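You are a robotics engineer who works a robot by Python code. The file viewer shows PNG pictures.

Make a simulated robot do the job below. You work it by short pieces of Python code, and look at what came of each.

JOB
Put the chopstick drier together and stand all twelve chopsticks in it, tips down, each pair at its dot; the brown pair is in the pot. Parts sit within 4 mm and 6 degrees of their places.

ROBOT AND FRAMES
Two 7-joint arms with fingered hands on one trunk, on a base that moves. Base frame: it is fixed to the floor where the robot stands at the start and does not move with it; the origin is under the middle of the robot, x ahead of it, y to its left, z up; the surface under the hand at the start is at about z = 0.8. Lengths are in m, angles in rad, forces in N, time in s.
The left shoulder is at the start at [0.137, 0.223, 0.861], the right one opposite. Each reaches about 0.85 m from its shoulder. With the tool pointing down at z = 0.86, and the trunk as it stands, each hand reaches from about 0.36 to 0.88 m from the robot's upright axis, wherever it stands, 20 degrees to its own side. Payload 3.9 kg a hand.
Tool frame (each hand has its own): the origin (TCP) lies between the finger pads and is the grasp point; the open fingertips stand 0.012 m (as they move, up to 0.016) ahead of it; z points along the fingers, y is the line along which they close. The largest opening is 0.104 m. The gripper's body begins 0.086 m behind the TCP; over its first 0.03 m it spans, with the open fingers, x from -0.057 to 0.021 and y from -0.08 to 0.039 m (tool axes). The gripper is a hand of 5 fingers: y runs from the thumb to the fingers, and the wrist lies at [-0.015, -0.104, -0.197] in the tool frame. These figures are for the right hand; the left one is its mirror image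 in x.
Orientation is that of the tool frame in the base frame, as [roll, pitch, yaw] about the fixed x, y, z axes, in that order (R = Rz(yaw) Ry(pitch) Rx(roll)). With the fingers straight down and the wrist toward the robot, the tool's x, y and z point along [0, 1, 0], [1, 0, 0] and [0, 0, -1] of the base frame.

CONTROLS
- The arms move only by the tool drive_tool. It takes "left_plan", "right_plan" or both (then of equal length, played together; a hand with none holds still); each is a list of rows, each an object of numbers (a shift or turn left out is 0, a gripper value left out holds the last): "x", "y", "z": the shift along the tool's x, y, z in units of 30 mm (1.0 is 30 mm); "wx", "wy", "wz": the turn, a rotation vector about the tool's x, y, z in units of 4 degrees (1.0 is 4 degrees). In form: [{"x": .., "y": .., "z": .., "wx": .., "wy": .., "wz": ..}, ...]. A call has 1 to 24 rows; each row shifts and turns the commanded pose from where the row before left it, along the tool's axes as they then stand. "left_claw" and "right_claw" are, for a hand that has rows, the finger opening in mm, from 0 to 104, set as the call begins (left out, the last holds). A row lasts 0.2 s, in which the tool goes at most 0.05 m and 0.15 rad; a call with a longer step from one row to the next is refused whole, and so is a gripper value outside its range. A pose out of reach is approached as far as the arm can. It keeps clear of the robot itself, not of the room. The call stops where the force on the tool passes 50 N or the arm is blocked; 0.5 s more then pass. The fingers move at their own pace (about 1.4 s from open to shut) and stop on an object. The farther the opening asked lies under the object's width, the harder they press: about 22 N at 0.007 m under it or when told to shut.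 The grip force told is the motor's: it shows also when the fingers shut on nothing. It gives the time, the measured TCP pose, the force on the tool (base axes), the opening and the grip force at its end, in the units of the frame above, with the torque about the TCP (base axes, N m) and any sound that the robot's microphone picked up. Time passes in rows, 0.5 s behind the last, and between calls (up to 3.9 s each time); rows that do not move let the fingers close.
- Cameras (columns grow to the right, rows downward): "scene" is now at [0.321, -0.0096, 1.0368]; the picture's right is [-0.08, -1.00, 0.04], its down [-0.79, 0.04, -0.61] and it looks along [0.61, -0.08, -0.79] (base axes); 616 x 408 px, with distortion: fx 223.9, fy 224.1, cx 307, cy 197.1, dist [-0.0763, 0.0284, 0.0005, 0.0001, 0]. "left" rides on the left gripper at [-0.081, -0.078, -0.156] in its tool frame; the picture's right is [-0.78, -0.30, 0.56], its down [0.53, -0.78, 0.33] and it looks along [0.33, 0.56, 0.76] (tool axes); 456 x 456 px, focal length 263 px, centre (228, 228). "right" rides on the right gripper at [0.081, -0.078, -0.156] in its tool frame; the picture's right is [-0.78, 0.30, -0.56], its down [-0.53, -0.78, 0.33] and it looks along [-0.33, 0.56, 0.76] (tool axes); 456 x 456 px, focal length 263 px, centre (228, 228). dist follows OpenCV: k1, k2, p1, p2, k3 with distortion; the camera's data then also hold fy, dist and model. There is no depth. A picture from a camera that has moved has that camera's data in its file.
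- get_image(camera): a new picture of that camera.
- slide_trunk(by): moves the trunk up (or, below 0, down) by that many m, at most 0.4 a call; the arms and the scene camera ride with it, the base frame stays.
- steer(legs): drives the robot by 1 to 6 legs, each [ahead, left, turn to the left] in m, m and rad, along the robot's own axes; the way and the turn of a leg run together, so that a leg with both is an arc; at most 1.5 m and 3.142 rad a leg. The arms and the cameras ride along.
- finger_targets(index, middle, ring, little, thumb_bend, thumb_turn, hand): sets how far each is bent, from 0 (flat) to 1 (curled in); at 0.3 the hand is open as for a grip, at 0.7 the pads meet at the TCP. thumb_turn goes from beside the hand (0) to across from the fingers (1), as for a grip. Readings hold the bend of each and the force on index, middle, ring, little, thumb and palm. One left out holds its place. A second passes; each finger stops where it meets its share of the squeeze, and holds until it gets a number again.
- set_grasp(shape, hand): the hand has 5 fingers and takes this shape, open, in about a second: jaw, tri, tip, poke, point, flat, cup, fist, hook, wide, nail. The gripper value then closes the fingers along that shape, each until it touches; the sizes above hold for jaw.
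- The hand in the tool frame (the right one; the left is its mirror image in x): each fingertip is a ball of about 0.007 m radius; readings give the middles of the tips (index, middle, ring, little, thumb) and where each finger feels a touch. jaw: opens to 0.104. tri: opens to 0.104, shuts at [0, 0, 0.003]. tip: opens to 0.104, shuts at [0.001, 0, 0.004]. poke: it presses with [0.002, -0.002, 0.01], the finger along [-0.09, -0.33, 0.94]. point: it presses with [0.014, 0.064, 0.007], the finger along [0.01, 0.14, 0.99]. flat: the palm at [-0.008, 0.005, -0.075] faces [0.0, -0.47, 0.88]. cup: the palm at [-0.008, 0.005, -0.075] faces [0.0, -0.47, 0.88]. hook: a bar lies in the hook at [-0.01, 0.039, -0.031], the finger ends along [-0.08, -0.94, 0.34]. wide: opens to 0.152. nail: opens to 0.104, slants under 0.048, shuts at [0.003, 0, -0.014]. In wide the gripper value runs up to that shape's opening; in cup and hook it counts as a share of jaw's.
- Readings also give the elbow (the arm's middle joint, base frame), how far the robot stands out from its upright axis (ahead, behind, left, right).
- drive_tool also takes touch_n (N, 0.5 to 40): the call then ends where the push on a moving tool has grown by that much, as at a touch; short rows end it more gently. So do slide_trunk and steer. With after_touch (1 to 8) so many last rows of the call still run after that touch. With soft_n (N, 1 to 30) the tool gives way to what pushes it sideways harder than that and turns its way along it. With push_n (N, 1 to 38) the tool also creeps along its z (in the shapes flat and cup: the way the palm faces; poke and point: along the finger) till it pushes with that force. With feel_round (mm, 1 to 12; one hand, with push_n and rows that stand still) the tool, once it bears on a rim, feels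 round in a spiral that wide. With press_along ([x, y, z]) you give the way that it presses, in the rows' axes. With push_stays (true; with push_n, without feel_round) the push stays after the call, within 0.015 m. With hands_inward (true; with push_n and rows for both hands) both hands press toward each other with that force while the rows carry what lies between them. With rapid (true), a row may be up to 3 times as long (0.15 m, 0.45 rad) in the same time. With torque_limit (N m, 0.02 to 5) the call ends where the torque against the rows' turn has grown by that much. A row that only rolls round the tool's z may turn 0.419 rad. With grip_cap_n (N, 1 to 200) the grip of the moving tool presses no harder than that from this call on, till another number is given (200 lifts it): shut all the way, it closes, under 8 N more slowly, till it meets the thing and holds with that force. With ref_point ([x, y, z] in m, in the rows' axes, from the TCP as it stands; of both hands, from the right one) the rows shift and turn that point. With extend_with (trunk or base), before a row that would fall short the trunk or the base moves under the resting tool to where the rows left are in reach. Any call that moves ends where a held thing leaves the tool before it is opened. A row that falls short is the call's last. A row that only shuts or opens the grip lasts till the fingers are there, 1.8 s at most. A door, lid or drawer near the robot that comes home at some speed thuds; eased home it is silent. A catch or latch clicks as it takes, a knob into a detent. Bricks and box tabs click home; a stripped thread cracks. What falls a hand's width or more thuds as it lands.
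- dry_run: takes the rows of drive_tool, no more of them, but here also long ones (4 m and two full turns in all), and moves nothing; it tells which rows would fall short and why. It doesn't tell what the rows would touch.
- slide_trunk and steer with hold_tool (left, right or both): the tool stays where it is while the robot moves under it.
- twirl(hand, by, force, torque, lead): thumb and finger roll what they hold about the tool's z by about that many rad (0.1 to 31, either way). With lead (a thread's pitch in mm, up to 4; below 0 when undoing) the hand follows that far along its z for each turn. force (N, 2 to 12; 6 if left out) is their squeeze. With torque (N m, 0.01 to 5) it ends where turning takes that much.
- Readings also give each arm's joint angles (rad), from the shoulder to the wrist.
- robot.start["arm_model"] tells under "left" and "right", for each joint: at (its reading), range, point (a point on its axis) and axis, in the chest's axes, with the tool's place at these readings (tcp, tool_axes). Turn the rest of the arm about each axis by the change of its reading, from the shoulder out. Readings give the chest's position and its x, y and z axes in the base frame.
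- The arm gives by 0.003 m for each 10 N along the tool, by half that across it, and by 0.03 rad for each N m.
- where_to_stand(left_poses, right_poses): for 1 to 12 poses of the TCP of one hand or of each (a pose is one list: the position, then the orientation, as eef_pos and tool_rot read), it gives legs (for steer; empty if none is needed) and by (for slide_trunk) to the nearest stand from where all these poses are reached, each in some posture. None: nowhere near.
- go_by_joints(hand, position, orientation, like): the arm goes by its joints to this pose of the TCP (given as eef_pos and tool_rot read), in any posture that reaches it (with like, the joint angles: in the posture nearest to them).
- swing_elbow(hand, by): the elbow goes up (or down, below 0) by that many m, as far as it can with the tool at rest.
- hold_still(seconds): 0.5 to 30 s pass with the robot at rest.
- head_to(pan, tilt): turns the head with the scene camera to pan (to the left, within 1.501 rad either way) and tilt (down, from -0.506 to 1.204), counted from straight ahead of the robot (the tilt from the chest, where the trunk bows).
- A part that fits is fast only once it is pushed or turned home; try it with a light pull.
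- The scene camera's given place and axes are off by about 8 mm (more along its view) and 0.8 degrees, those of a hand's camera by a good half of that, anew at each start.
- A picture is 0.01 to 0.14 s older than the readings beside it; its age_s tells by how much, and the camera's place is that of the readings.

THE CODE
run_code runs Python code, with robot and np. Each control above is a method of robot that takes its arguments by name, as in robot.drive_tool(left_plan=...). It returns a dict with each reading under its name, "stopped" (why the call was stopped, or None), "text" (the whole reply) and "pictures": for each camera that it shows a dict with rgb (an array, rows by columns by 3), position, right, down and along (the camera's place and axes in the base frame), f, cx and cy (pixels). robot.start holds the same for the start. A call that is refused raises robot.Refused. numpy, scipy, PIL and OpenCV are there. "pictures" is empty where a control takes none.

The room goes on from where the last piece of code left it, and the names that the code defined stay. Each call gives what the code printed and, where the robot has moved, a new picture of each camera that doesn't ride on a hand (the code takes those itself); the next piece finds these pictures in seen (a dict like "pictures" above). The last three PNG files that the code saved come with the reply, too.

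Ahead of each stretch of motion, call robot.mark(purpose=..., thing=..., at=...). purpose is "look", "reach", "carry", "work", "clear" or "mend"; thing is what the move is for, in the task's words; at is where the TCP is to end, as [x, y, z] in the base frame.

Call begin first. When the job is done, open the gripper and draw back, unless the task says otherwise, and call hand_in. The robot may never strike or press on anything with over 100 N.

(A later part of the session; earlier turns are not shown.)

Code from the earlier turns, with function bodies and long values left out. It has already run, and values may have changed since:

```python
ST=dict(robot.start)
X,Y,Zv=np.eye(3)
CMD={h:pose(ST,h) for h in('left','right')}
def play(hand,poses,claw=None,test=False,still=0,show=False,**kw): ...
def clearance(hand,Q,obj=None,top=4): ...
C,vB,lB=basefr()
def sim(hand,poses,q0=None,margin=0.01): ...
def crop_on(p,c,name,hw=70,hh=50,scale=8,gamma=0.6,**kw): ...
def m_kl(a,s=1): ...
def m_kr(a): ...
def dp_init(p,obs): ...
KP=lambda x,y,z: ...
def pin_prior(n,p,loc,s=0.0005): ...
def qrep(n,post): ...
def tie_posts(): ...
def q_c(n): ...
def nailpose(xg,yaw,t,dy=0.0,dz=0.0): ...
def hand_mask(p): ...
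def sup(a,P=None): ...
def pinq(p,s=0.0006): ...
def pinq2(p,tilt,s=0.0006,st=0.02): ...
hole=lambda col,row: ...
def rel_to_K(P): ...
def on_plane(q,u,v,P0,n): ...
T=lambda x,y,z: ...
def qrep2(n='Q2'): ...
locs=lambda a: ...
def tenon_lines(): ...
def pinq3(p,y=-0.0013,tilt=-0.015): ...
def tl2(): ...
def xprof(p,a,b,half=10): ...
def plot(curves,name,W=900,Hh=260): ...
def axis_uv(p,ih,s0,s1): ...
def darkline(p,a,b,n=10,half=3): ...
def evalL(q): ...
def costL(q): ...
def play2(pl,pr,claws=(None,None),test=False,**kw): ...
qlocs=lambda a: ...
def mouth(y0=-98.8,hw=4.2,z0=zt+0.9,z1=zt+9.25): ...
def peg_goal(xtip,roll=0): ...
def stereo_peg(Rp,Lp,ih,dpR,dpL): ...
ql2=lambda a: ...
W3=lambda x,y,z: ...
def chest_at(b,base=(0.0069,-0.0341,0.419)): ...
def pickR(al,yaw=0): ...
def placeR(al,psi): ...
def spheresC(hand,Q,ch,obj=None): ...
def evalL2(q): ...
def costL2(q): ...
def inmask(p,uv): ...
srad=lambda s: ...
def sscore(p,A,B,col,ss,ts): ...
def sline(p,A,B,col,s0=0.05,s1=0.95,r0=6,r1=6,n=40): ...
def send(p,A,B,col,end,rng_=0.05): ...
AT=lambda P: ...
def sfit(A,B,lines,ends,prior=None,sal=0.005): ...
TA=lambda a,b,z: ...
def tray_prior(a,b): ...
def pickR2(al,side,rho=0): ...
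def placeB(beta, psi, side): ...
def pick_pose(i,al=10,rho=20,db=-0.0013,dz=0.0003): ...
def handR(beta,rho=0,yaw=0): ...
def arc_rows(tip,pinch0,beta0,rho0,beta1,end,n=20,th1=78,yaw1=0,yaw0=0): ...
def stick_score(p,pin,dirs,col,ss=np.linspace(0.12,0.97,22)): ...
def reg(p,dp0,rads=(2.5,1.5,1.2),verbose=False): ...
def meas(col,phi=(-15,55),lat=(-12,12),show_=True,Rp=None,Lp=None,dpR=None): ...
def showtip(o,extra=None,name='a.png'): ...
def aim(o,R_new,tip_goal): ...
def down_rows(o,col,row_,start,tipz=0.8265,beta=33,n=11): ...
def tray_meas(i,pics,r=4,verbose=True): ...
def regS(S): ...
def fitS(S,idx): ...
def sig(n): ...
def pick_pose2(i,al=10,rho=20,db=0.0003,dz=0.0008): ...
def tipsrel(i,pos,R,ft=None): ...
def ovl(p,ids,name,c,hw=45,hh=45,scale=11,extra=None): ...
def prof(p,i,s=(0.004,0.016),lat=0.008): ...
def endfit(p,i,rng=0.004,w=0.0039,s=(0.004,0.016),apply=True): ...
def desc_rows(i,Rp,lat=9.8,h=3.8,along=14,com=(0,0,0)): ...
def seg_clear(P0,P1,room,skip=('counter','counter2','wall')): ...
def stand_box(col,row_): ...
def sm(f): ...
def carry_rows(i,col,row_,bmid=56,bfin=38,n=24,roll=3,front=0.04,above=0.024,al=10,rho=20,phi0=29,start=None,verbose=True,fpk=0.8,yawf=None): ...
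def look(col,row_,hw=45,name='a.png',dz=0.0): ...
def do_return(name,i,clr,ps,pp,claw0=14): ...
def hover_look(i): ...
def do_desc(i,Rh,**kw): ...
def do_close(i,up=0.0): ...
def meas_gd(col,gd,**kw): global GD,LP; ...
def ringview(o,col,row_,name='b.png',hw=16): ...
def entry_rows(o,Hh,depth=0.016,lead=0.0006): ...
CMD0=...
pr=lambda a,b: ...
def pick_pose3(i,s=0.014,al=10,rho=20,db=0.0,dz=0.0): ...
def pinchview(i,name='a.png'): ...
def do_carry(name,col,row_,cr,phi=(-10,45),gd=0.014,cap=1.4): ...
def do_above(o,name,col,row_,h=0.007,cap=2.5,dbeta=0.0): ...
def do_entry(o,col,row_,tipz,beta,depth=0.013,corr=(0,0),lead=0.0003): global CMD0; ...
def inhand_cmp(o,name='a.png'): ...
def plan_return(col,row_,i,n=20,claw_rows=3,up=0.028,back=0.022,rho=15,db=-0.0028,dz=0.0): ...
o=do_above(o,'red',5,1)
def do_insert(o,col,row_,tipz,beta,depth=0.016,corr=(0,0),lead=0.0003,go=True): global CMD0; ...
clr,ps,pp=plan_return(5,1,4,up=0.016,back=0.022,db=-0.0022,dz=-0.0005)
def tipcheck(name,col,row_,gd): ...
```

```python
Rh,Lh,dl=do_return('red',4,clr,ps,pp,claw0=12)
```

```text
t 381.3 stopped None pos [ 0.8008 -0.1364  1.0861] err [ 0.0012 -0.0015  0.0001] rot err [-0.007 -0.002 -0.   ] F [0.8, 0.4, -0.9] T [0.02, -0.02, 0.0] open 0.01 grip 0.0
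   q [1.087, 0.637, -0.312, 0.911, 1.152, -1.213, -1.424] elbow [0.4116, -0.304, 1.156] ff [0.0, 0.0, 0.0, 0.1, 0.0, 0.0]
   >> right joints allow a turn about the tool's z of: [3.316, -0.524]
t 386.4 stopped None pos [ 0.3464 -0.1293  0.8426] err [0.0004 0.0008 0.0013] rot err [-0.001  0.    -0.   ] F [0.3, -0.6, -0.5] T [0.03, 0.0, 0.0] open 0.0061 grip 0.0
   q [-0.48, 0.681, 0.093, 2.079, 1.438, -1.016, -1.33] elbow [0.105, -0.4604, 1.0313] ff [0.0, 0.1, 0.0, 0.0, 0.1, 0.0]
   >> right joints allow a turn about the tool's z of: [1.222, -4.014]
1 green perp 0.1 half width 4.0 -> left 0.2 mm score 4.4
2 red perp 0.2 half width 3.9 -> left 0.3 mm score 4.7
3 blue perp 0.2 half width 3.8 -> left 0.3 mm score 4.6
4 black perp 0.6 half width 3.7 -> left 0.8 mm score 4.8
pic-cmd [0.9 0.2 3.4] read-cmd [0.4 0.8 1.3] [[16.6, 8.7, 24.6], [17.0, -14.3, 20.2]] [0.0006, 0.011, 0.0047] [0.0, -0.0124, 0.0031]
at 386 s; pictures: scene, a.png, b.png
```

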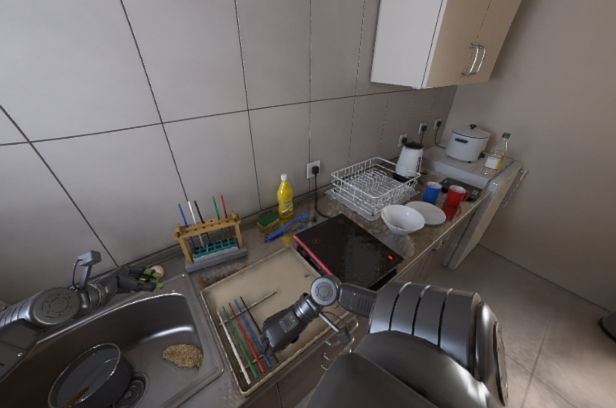

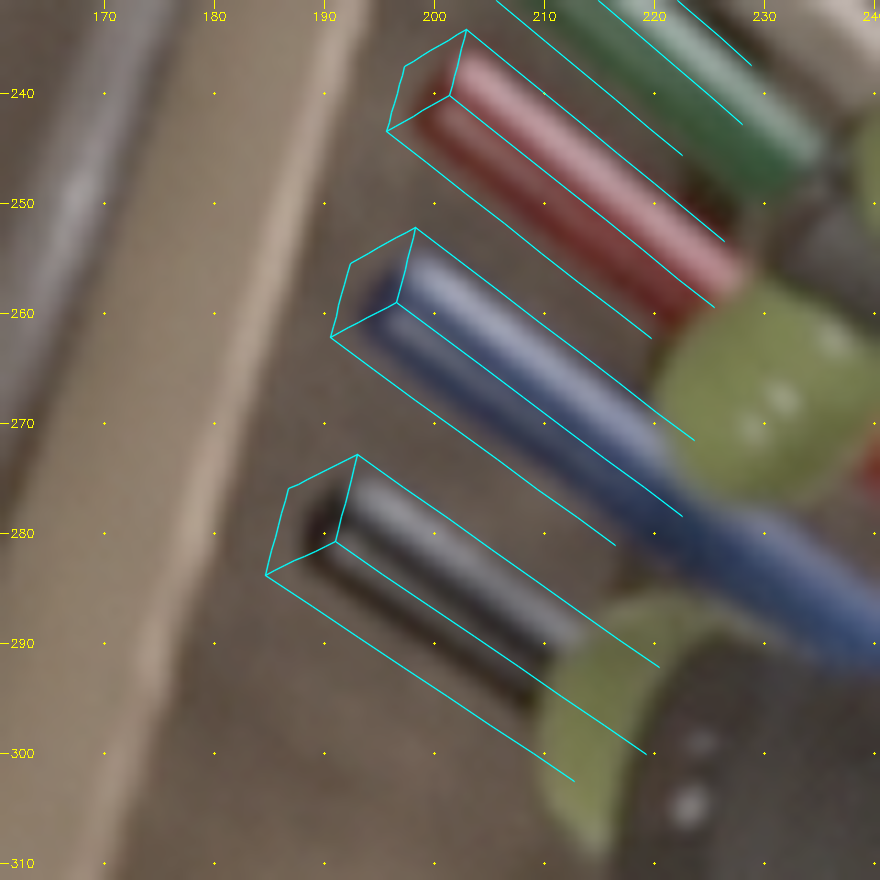

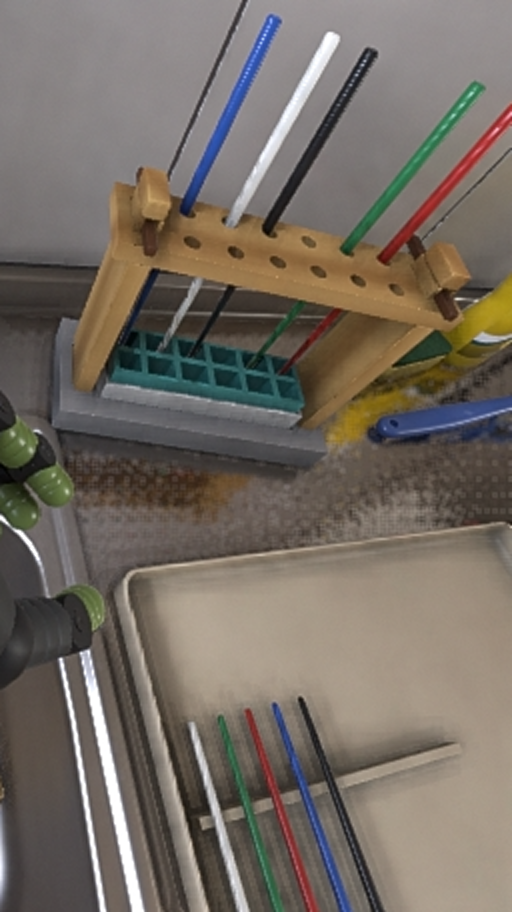

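```python
Rd,Ld=do_desc(4,Rh,lat=8.6,h=1.9,along=15,com=(-2.0,-0.1,-0.9))
```

```text
shift [  0.4   0.  -21.8] thumb then [ 15.4 -14.4  -2.5]
t 387.8 stopped None pos [ 0.3478 -0.1302  0.8196] err [ 0.0016 -0.0002  0.0001] rot err [-0.001  0.    -0.   ] F [-0.1, 0.2, 0.8] T [0.0, 0.0, -0.04] open 0.0061 grip 0.0
   q [-0.466, 0.656, 0.059, 2.014, 1.438, -0.997, -1.395] elbow [0.103, -0.4544, 1.0207] ff [0.0, 0.0, 0.0, 0.0, 0.1, 0.0]
   >> right joints allow a turn about the tool's z of: [1.222, -4.014]
[[18.2, 7.8, 1.2], [18.5, -15.3, -3.3]] None
at 388 s; pictures: scene, a.png, b.png
```

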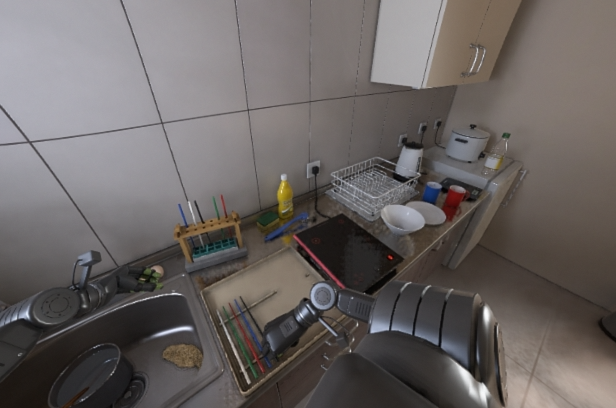

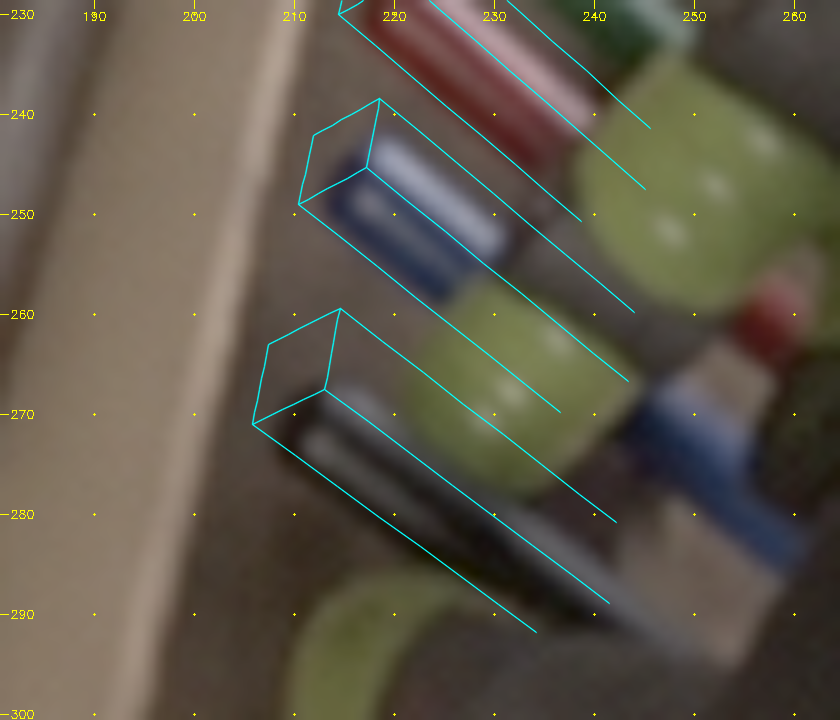

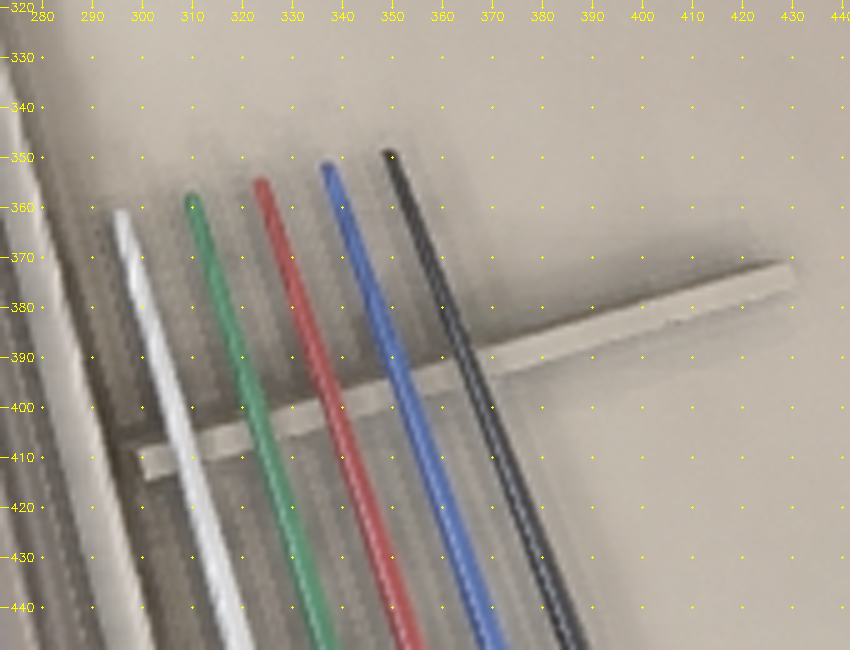

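```python
d=play('right',[],claw=0,still=5,grip_cap_n=3); pinchview(4)
cr=carry_rows(4,2,-1,bmid=54,bfin=33,phi0=34,front=0.022,above=0.026,rho=15); play('right',cr,test=True)
```

```text
t 389.3 stopped None pos [ 0.3476 -0.1302  0.8198] err [ 0.0014 -0.0002  0.0003] rot err [-0.001  0.    -0.   ] F [0.4, -0.7, -0.3] T [0.0, -0.01, -0.04] open 0.001 grip 3.1
   q [-0.468, 0.656, 0.059, 2.014, 1.438, -0.997, -1.393] elbow [0.1035, -0.4531, 1.0222] ff [3.1, 0.0, 0.0, 0.1, 3.1, 0.0]
   >> right joints allow a turn about the tool's z of: [1.222, -4.014]
[0.0005 0.0069 0.0047] [ 0.0004 -0.0104  0.0027] [[18.1, 3.9, 0.3], [17.9, -13.3, -2.3]] [[0.0015, 0.0031, 0.004], None, None, None, [0.0011, -0.0039, 0.0034]]
phimax 22 end phi 1 tip K [-82.6  15.2  26.3] min clear (0.05858460272983935, 'plate')
phimax 29 end phi 8 tip K [-55.   15.   28.4] min clear (0.03531913534133022, 'plate')
phimax 42 end phi 21 tip K [-5.2 14.3 41.1] min clear (0.01129427292769004, 's2b')
err 0.0000 margin 0.17 dq 0.19 dw 0.109 dp 0.032 q end [ 1.22  0.54 -0.38  1.28  0.98 -1.47 -0.96] j6 max -1.00 beta [10, 10, 10, 10, 10, 11, 12, 16, 20, 24, 29, 35, 40, 44, 48, 51, 53, 54, 50, 44, 38, 34, 33, 33]
24 rows: every row is in reach
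at 389 s; pictures: scene, a.png
```

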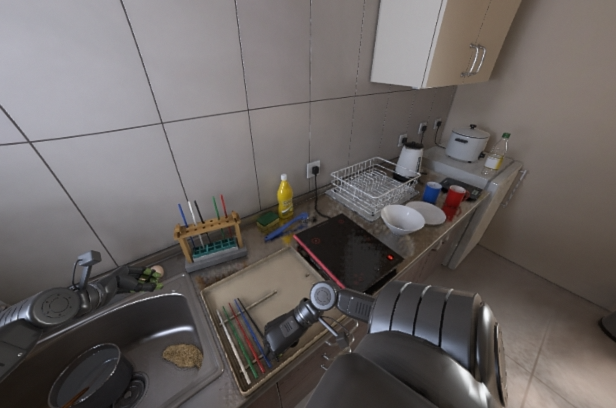

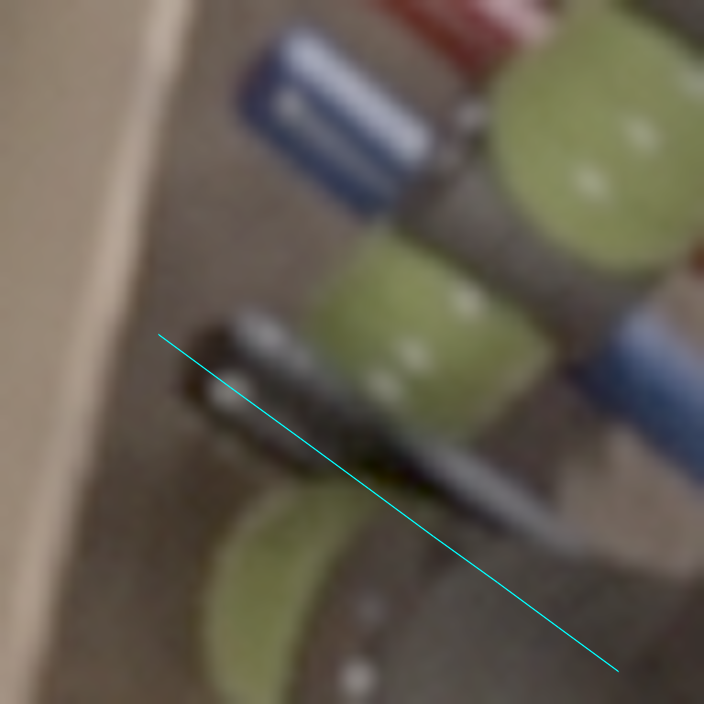

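```python
o=do_carry('black',2,-1,cr,gd=0.015)
```

```text
t 395.1 stopped None pos [ 0.7243 -0.0362  1.2158] err [ 0.002   0.0007 -0.0002] rot err [-0.004 -0.001  0.001] F [0.3, 1.0, -0.1] T [-0.01, -0.01, 0.02] open 0.002 grip 1.5
   q [1.223, 0.545, -0.377, 1.292, 0.976, -1.477, -0.963] elbow [0.4283, -0.2676, 1.1849] ff [2.0, 0.0, 0.0, 0.0, 2.0, 0.1]
   >> right joints allow a turn about the tool's z of: [3.491, -1.047]
[0.0009, 0.0085, 0.005] [0.001, -0.0108, 0.0035] [[0.0018, 0.0029, 0.0036], None, None, None, [0.0001, -0.0038, 0.0042]]
tip K [-7.9 10.9 36.1] phi 20.2 lat -2.0 gd 16.5 ih tip [ 51.7 -20.  222. ] scores 148.0 129.0 ends [('l', -1.9)] res 0.6 dpR [-0.   0.5 -0.4  0.9 -3.4  1.8]
hole K [-13.9  14.1]
at 395 s; pictures: scene, a.png, b.png
```

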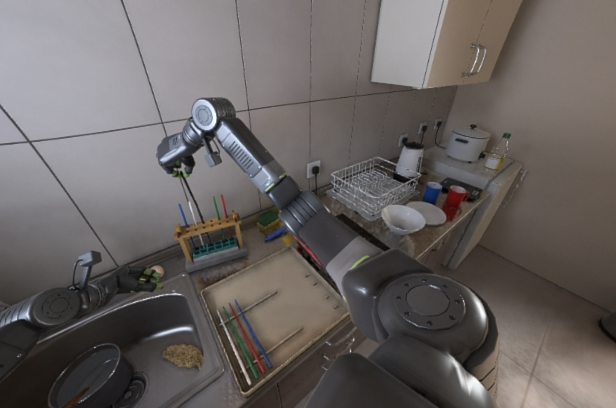

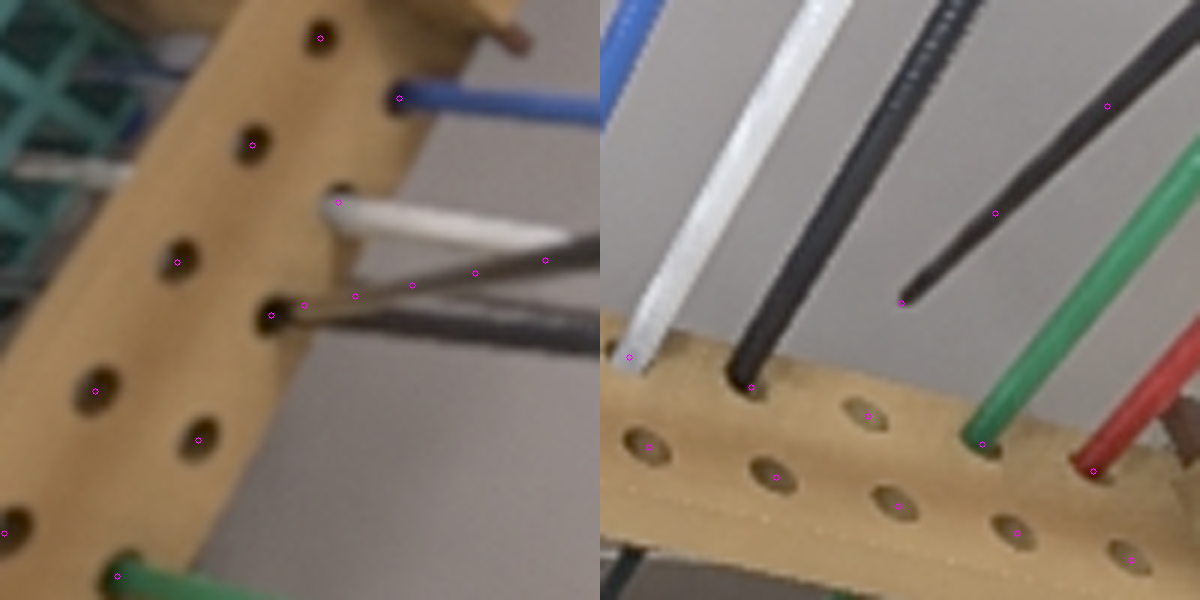

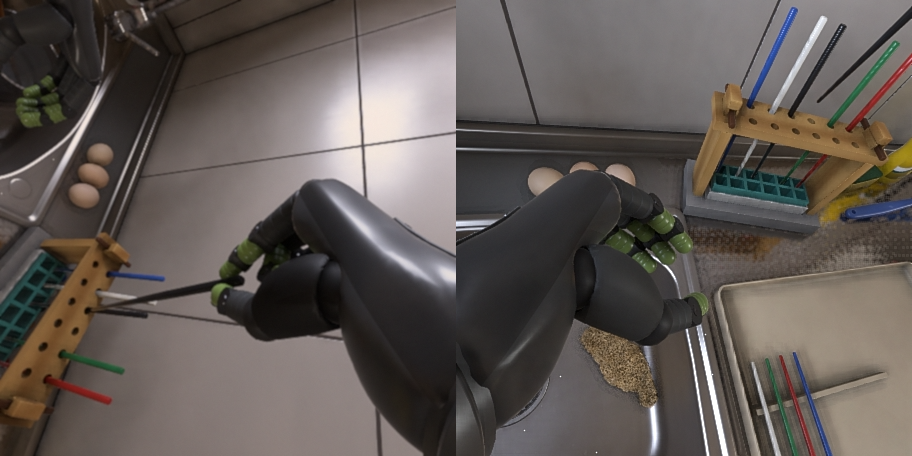

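```python
o=do_above(o,'black',2,-1,dbeta=-6)
```

```text
t 396.3 stopped None pos [ 0.7379 -0.033   1.1946] err [0.0009 0.0014 0.0006] rot err [-0.007 -0.004  0.002] F [-1.0, 0.4, 0.2] T [0.01, -0.02, 0.03] open 0.0009 grip 2.0
   q [1.269, 0.506, -0.386, 1.115, 1.002, -1.484, -1.011] elbow [0.4294, -0.2522, 1.1972] ff [2.6, 0.0, 0.0, 0.0, 2.7, 0.0]
   >> right joints allow a turn about the tool's z of: [3.142, -0.698]
tip K [-12.2   9.9   9.3] phi 15.5 lat -3.4 gd 16.5 ih tip [ 46.8 -23.6 223. ] scores 177.0 156.0 ends [('r', -1.9), ('l', 0.2)] res 0.8 dpR [ 0.8  1.5 -0.3  2.9 -5.7  0.7]
hole K [-13.9  14.1]
at 396 s; pictures: scene, a.png, b.png
```

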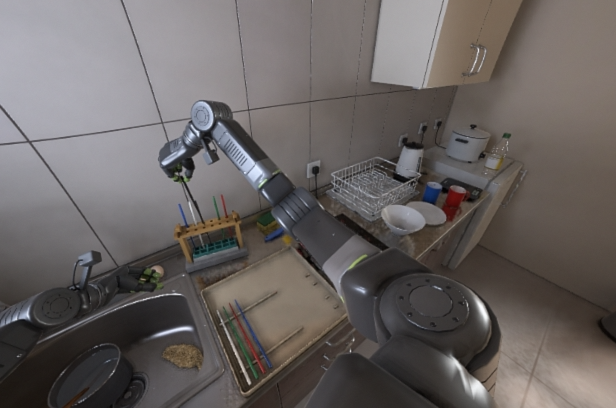

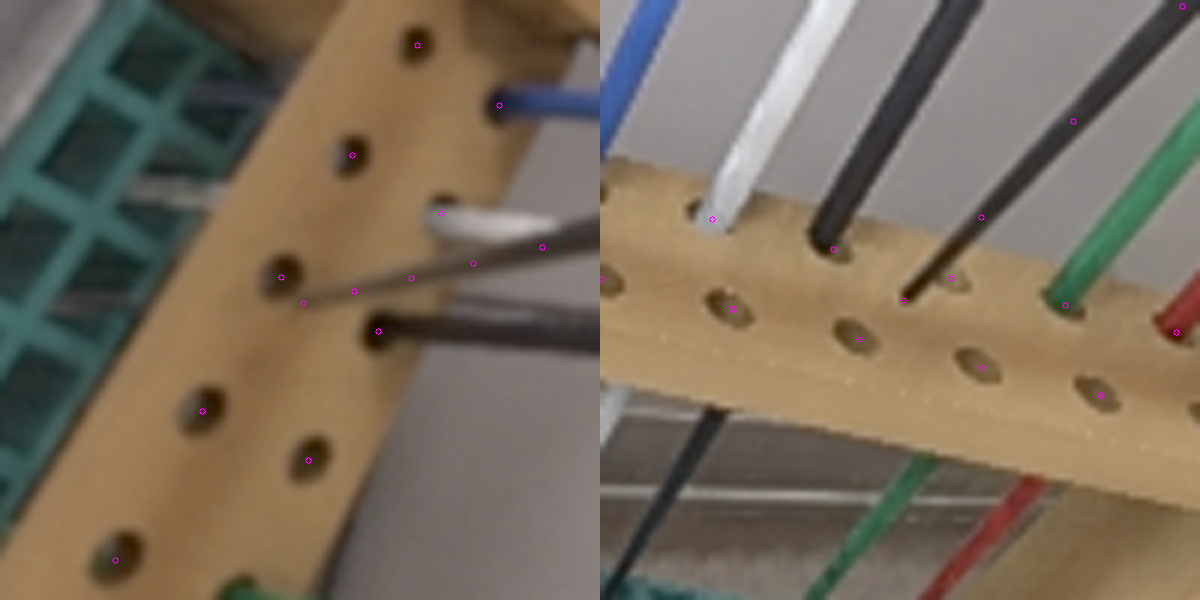

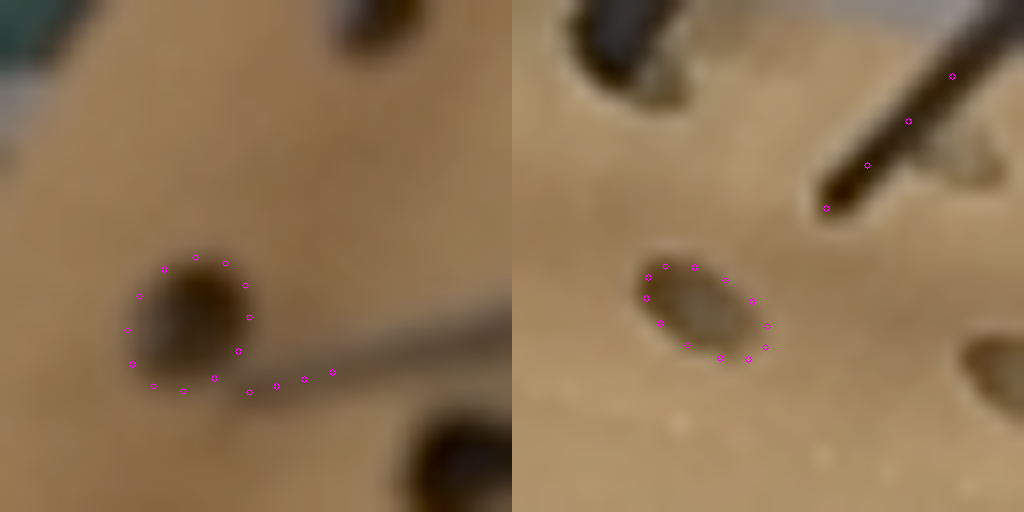

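```python
do_insert(o,2,-1,0.846,30)
tipcheck('black',2,-1,o['gd'])
clr,ps,pp=plan_return(2,-1,3,up=0.016,back=0.022,db=-0.0018,dz=-0.0005)
```

```text
err 0.0 q end [ 1.14  0.47 -0.33  0.81  1.06 -1.17 -1.34] end [ 0.7966 -0.0485  1.0732] [(0.005, 's2b', 'hand0', 0), (0.014, 's1b', 'hand0', 0), (0.032, 's4b', 'hand2', 0)]
16 rows: every row is in reach
t 400.0 stopped None pos [ 0.7977 -0.0485  1.0733] err [ 0.0011 -0.      0.0001] rot err [-0.005  0.004 -0.003] F [0.1, -0.6, -1.8] T [-0.03, 0.0, -0.03] open 0.0009 grip 2.5
   q [1.138, 0.471, -0.33, 0.831, 1.045, -1.171, -1.328] elbow [0.4197, -0.2469, 1.158] ff [2.7, 0.0, 0.0, 0.1, 2.7, 0.0]
   >> right joints allow a turn about the tool's z of: [2.967, -0.349]
[0.0009, 0.0085, 0.005] [-0.0004, -0.0101, 0.0028] [[0.001, 0.0028, 0.0036], None, None, None, [0.0008, -0.0038, 0.0038]]
tip K [ -10.4   11.1 -119.9] phi 0.4 lat -0.6 gd 15.9 ih tip [112.  -26.1 197.6] scores 82.0 138.0 ends [('l', 0.7)] res 0.8 dpR [-0.9  0.2 -0.3  2.2 -7.1  2.6]
tip from hole axis (fwd,left) mm 4.0 -2.5 z 0.8461
cost 0.60 {'err': 0.0, 'margin': 0.42, 'dp': 0.033, 'dw': 0.027, 'dq': 0.143, 'length': 0.502, 'turn': 0.475, 'clear': 0.0} q end [-0.44  0.66  0.03  2.09  1.38 -1.   -1.28] x [-0.18 -0.02 -0.12  0.17  0.03  0.09  0.01 -0.01  0.02  0.12]
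   tcp [[0.76, -0.05, 1.08], [0.66, -0.06, 1.01], [0.57, -0.07, 0.96], [0.49, -0.09, 0.92], [0.4, -0.1, 0.87]] elbow z [1.13 1.07 1.04 1.02 1.01 1.01 1.02] [(0.0, 'counter', 'hand0', 19), (0.017, 's2f', 'hand0', 0), (0.043, 's2b', 'hand0', 0)]
[(0.017, 's2f', 'hand0', 0), (0.043, 's2b', 'hand0', 0), (0.049, 's1b', 'hand0', 0), (0.057, 's4b', 'hand0', 0)] j6 max -1.0
at 400 s; pictures: scene, b.png, a.png
```

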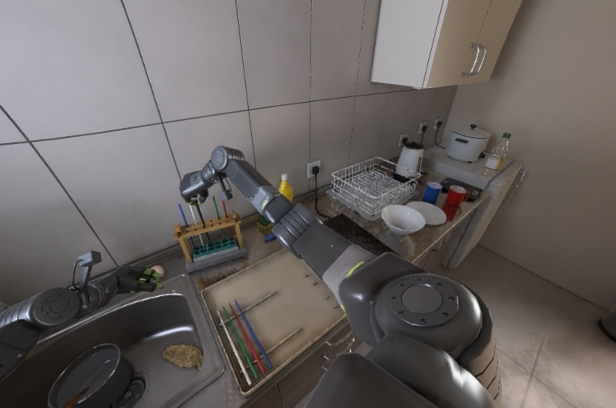

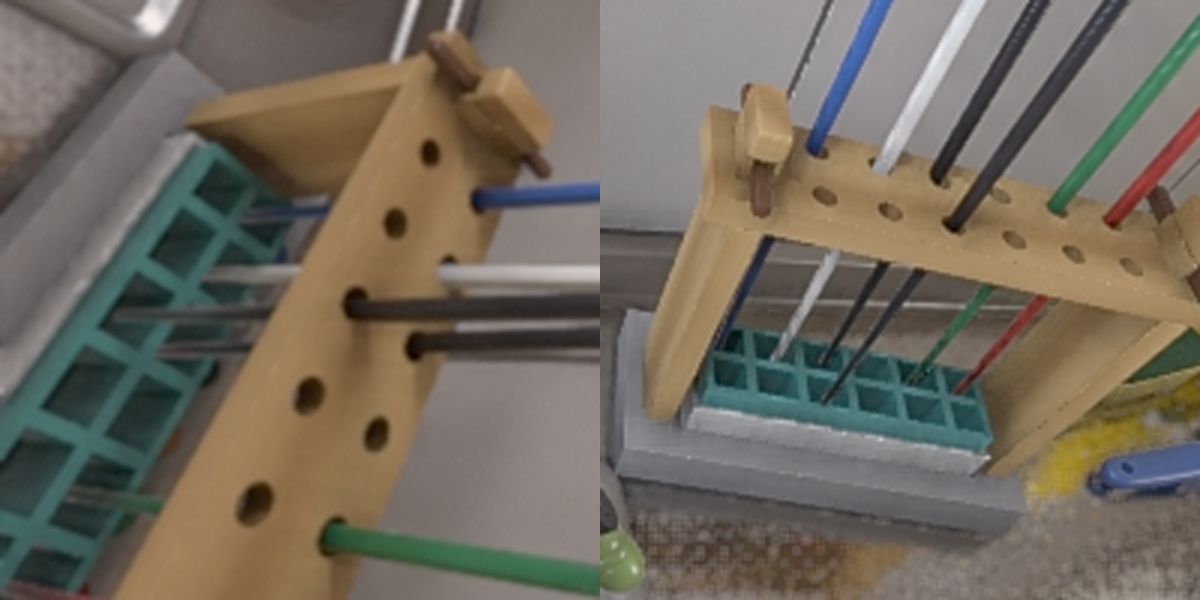

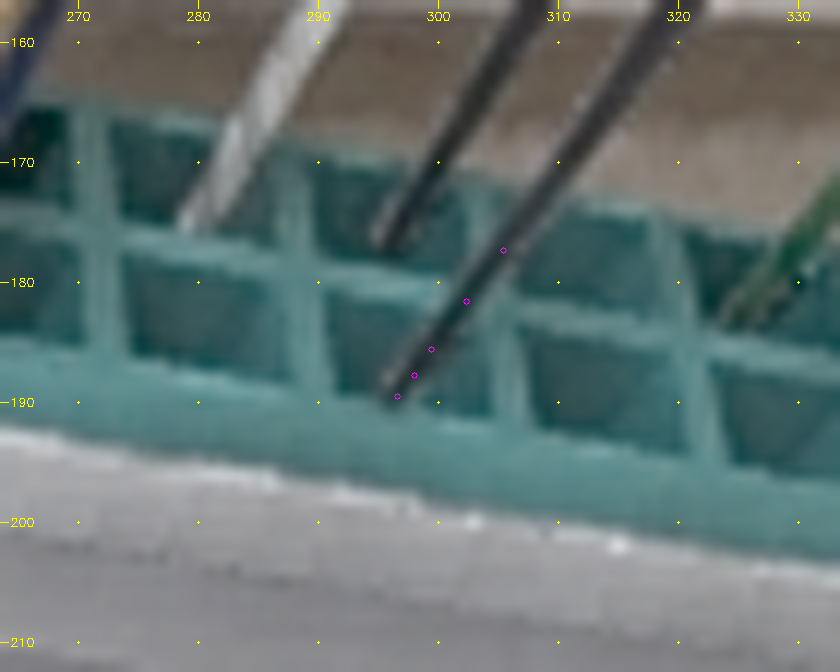

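```python
Rh,Lh,dl=do_return('black',3,clr,ps,pp,claw0=12)
```

```text
t 402.6 stopped None pos [ 0.7757 -0.046   1.0894] err [0.0011 0.0007 0.0002] rot err [-0.007  0.002 -0.003] F [-0.6, -0.7, 0.2] T [0.06, -0.02, 0.02] open 0.0107 grip 0.0
   q [1.079, 0.508, -0.328, 1.014, 1.031, -1.225, -1.211] elbow [0.4127, -0.2616, 1.1435] ff [0.0, 0.1, 0.0, 0.0, 0.0, 0.0]
   >> right joints allow a turn about the tool's z of: [3.142, -0.524]
t 407.6 stopped None pos [ 0.3449 -0.1093  0.8441] err [0.0018 0.0004 0.0028] rot err [-0.001 -0.001 -0.004] F [0.3, 0.1, 0.5] T [0.01, 0.02, 0.0] open 0.0062 grip 0.0
   q [-0.438, 0.653, 0.04, 2.098, 1.367, -1.016, -1.269] elbow [0.1043, -0.4501, 1.0203] ff [0.0, 0.0, 0.0, 0.1, 0.0, 0.2]
   >> right joints allow a turn about the tool's z of: [1.222, -4.014]
0 white perp -1.3 half width 4.3 -> left -2.1 mm score 5.4
1 green perp -1.0 half width 3.9 -> left -1.5 mm score 4.7
2 red perp -0.9 half width 3.8 -> left -1.2 mm score 4.9
3 blue perp -0.3 half width 3.7 -> left -0.4 mm score 4.4
pic-cmd [ 1.2 -0.4  2.2] read-cmd [1.8 0.4 2.8] [[16.5, 8.7, 24.6], [16.8, -14.2, 18.9]] [0.0008, 0.0115, 0.0035] [0.0004, -0.0121, 0.0032]
at 408 s; pictures: scene, a.png, b.png
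```

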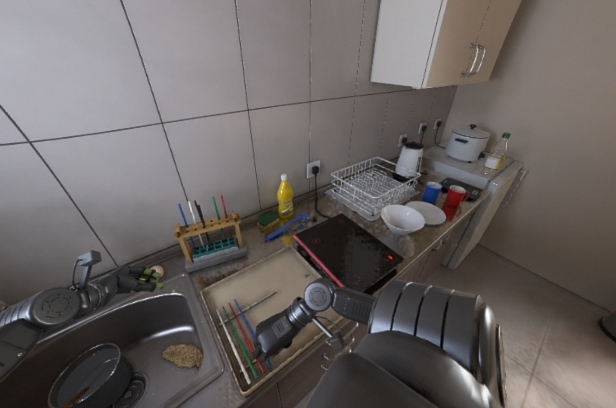

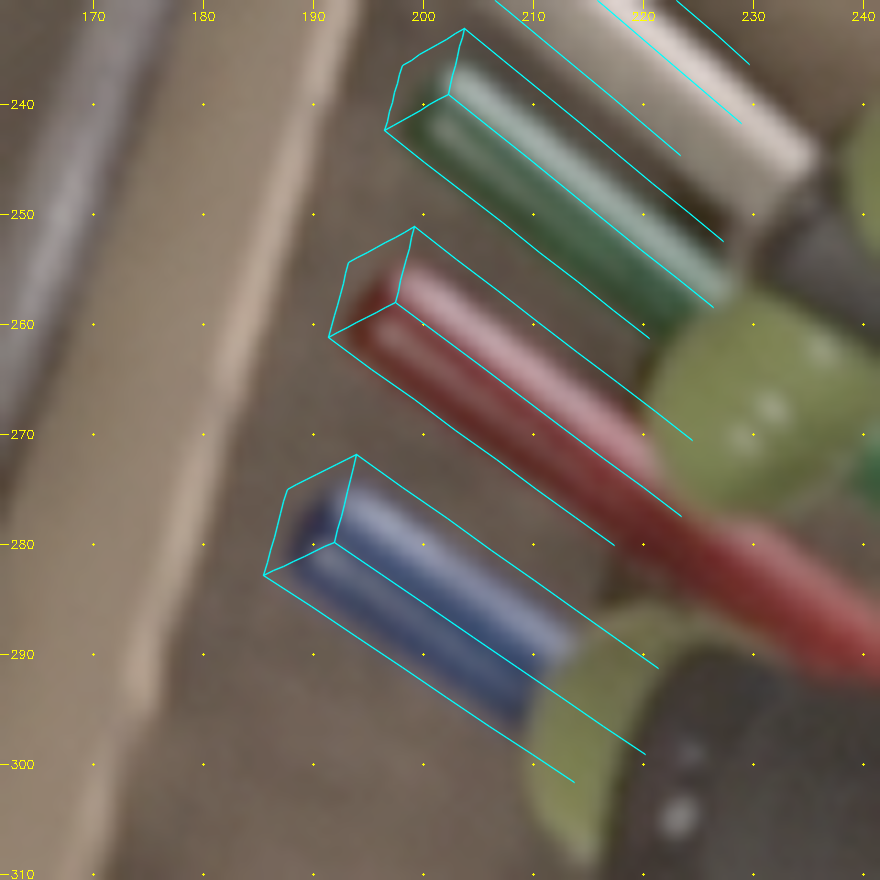

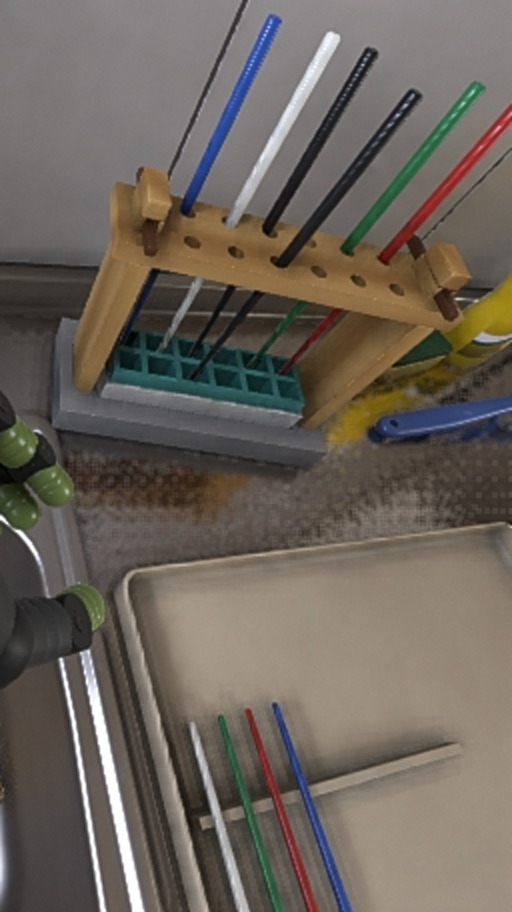

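```python
Rd,Ld=do_desc(3,Rh,lat=8.7,h=2.1,along=15,com=(-1.5,-0.15,0.5))
```

```text
shift [  0.    0.2 -23. ] thumb then [ 15.3 -14.2  -3.6]
t 409.5 stopped stopped in row 5 (right hand): the force on the tool changed by as much as was asked; the commanded pose now lies on the row's line, as far along as the tool got pos [ 0.3448 -0.1094  0.8203] err [0.002  0.0001 0.002 ] rot err [-0.003 -0.001 -0.005] F [0.0, 0.0, 0.3] T [0.01, -0.01, 0.02] open 0.0061 grip 0.0
   q [-0.428, 0.628, 0.005, 2.032, 1.367, -0.99, -1.333] elbow [0.1086, -0.444, 1.014] ff [0.1, 0.0, 0.0, 0.0, 0.3, 0.0]
   >> right joints allow a turn about the tool's z of: [1.222, -4.014]
   >> stopped in row 5 (right hand): the force on the tool changed by as much as was asked; the commanded pose now lies on the row's line, as far along as the tool got
[[15.9, 9.7, 1.2], [16.3, -13.3, -4.5]] [None, None, None, None, [0.0033, -0.015, 0.0127]]
at 410 s; pictures: scene, a.png, b.png
```

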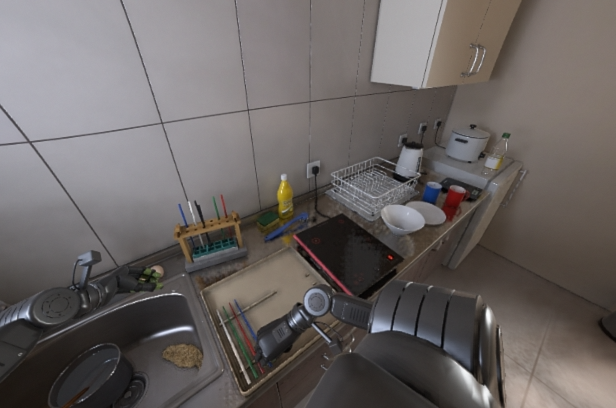

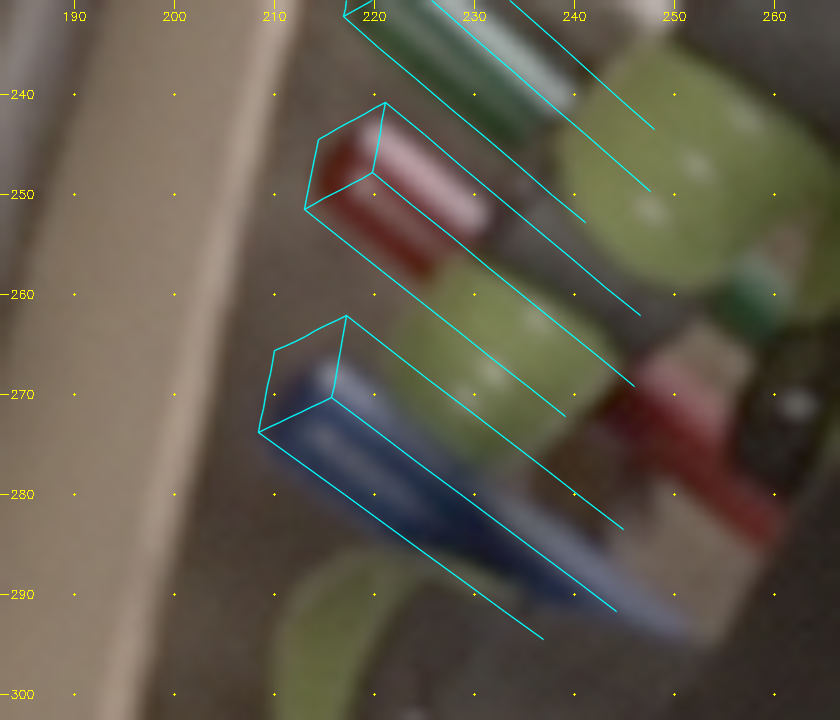

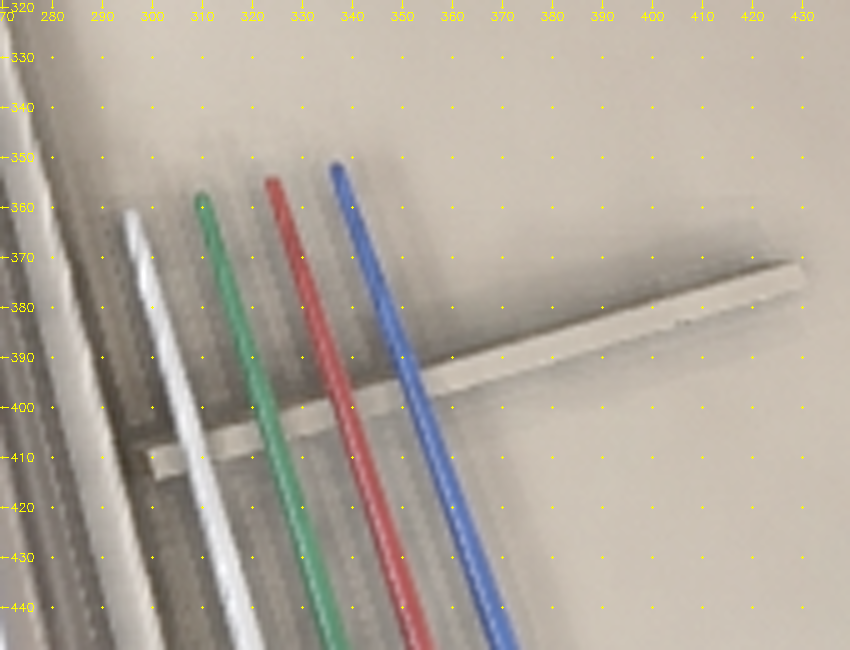

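```python
pc,Rc=CMD['right']; d=play('right',[(pc+0.0005*Zv,Rc)],claw=0,still=4,grip_cap_n=3); pinchview(3)
cr=carry_rows(3,0,-1,bmid=56,bfin=35,phi0=35,front=0.022,above=0.026,rho=15); play('right',cr,test=True)
```

```text
t 410.9 stopped None pos [ 0.343  -0.1098  0.8211] err [-0.0018 -0.0004  0.0003] rot err [0.002 0.    0.   ] F [0.2, -0.2, 0.2] T [0.0, -0.02, 0.01] open 0.0 grip 2.6
   q [-0.429, 0.63, 0.007, 2.035, 1.367, -0.991, -1.332] elbow [0.1093, -0.4456, 1.0168] ff [4.5, 0.0, 0.1, 0.1, 4.2, 0.2]
   >> right joints allow a turn about the tool's z of: [1.222, -4.014]
[0.0001 0.0052 0.004 ] [ 0.     -0.0116  0.0041] [[16.6, 1.9, 0.8], [16.7, -14.3, -3.5]] [[0.0009, 0.0011, 0.0032], None, None, None, [0.0008, -0.006, 0.0038]]
phimax 22 end phi 1 tip K [-86.4  71.5  25.4] min clear (0.05708362864101476, 'pegL')
phimax 29 end phi 8 tip K [-58.8  71.3  27.5] min clear (0.03682904867199467, 'pegL')
phimax 42 end phi 21 tip K [-9.  70.5 40.2] min clear (0.015149763772816637, 's0b')
err 0.0000 margin 0.18 dq 0.19 dw 0.109 dp 0.033 q end [ 1.24  0.41 -0.39  1.23  0.85 -1.43 -0.94] j6 max -0.99 beta [10, 10, 10, 10, 10, 11, 13, 16, 20, 25, 30, 36, 41, 46, 50, 53, 55, 56, 52, 46, 40, 36, 35, 35]
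24 rows: every row is in reach
at 411 s; pictures: scene, a.png
```

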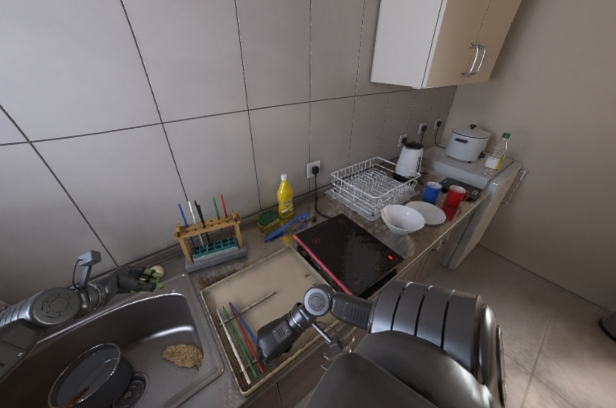

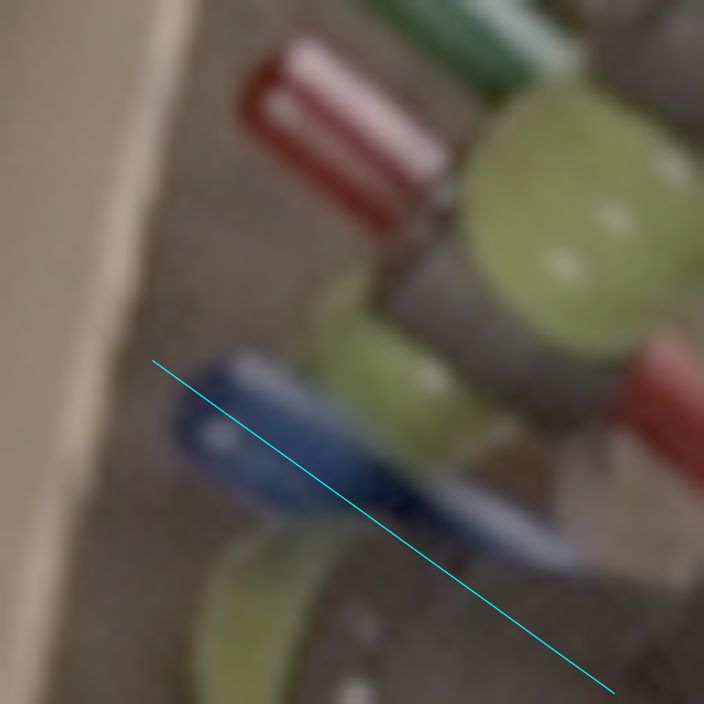

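```python
cr=carry_rows(3,0,-1,bmid=58,bfin=35,phi0=48,front=0.022,above=0.036,rho=15)
o=do_carry('blue',0,-1,cr,gd=0.015,cap=1.3)
```

```text
phimax 22 end phi 0 tip K [-131.8   71.6   21. ] min clear (0.0984893098332042, 'pegL')
phimax 29 end phi 6 tip K [-107.7   71.4   22.2] min clear (0.07574978444816097, 'pegL')
phimax 42 end phi 19 tip K [-57.5  70.8  33.2] min clear (0.03874160864940988, 'postL')
err 0.0000 margin 0.12 dq 0.18 dw 0.120 dp 0.031 q end [ 1.15  0.42 -0.36  1.45  0.81 -1.52 -0.84] j6 max -0.99 beta [10, 10, 10, 10, 10, 11, 13, 16, 20, 26, 31, 37, 42, 47, 52, 55, 57, 58, 54, 47, 41, 36, 35, 35]
t 416.8 stopped None pos [0.6807 0.0239 1.2111] err [-0.0012  0.0011  0.0004] rot err [-0.003  0.001  0.005] F [-0.2, -0.3, -0.1] T [0.01, 0.04, -0.02] open 0.0 grip 1.2
   q [1.148, 0.421, -0.358, 1.471, 0.817, -1.524, -0.829] elbow [0.4195, -0.2306, 1.1597] ff [3.0, 0.0, 0.0, 0.0, 2.8, 0.0]
   >> right joints allow a turn about the tool's z of: [3.84, -1.745]
[0.0001, 0.0052, 0.004] [0.0, -0.0116, 0.0041] [[0.001, 0.0009, 0.0038], None, None, None, [0.0006, -0.0059, 0.0036]]
tip K [-152.   112.2   27. ] phi -5.6 lat 9.3 gd 20.6 ih tip [141.5  23.2 170.9] scores -7.0 56.0 ends [('l', -6.5)] res 2.2 dpR [ 0.   0.7  0.8  1.4 -5.2 -0. ]
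hole K [-13.9  70.4]
at 417 s; pictures: scene, a.png, b.png
```

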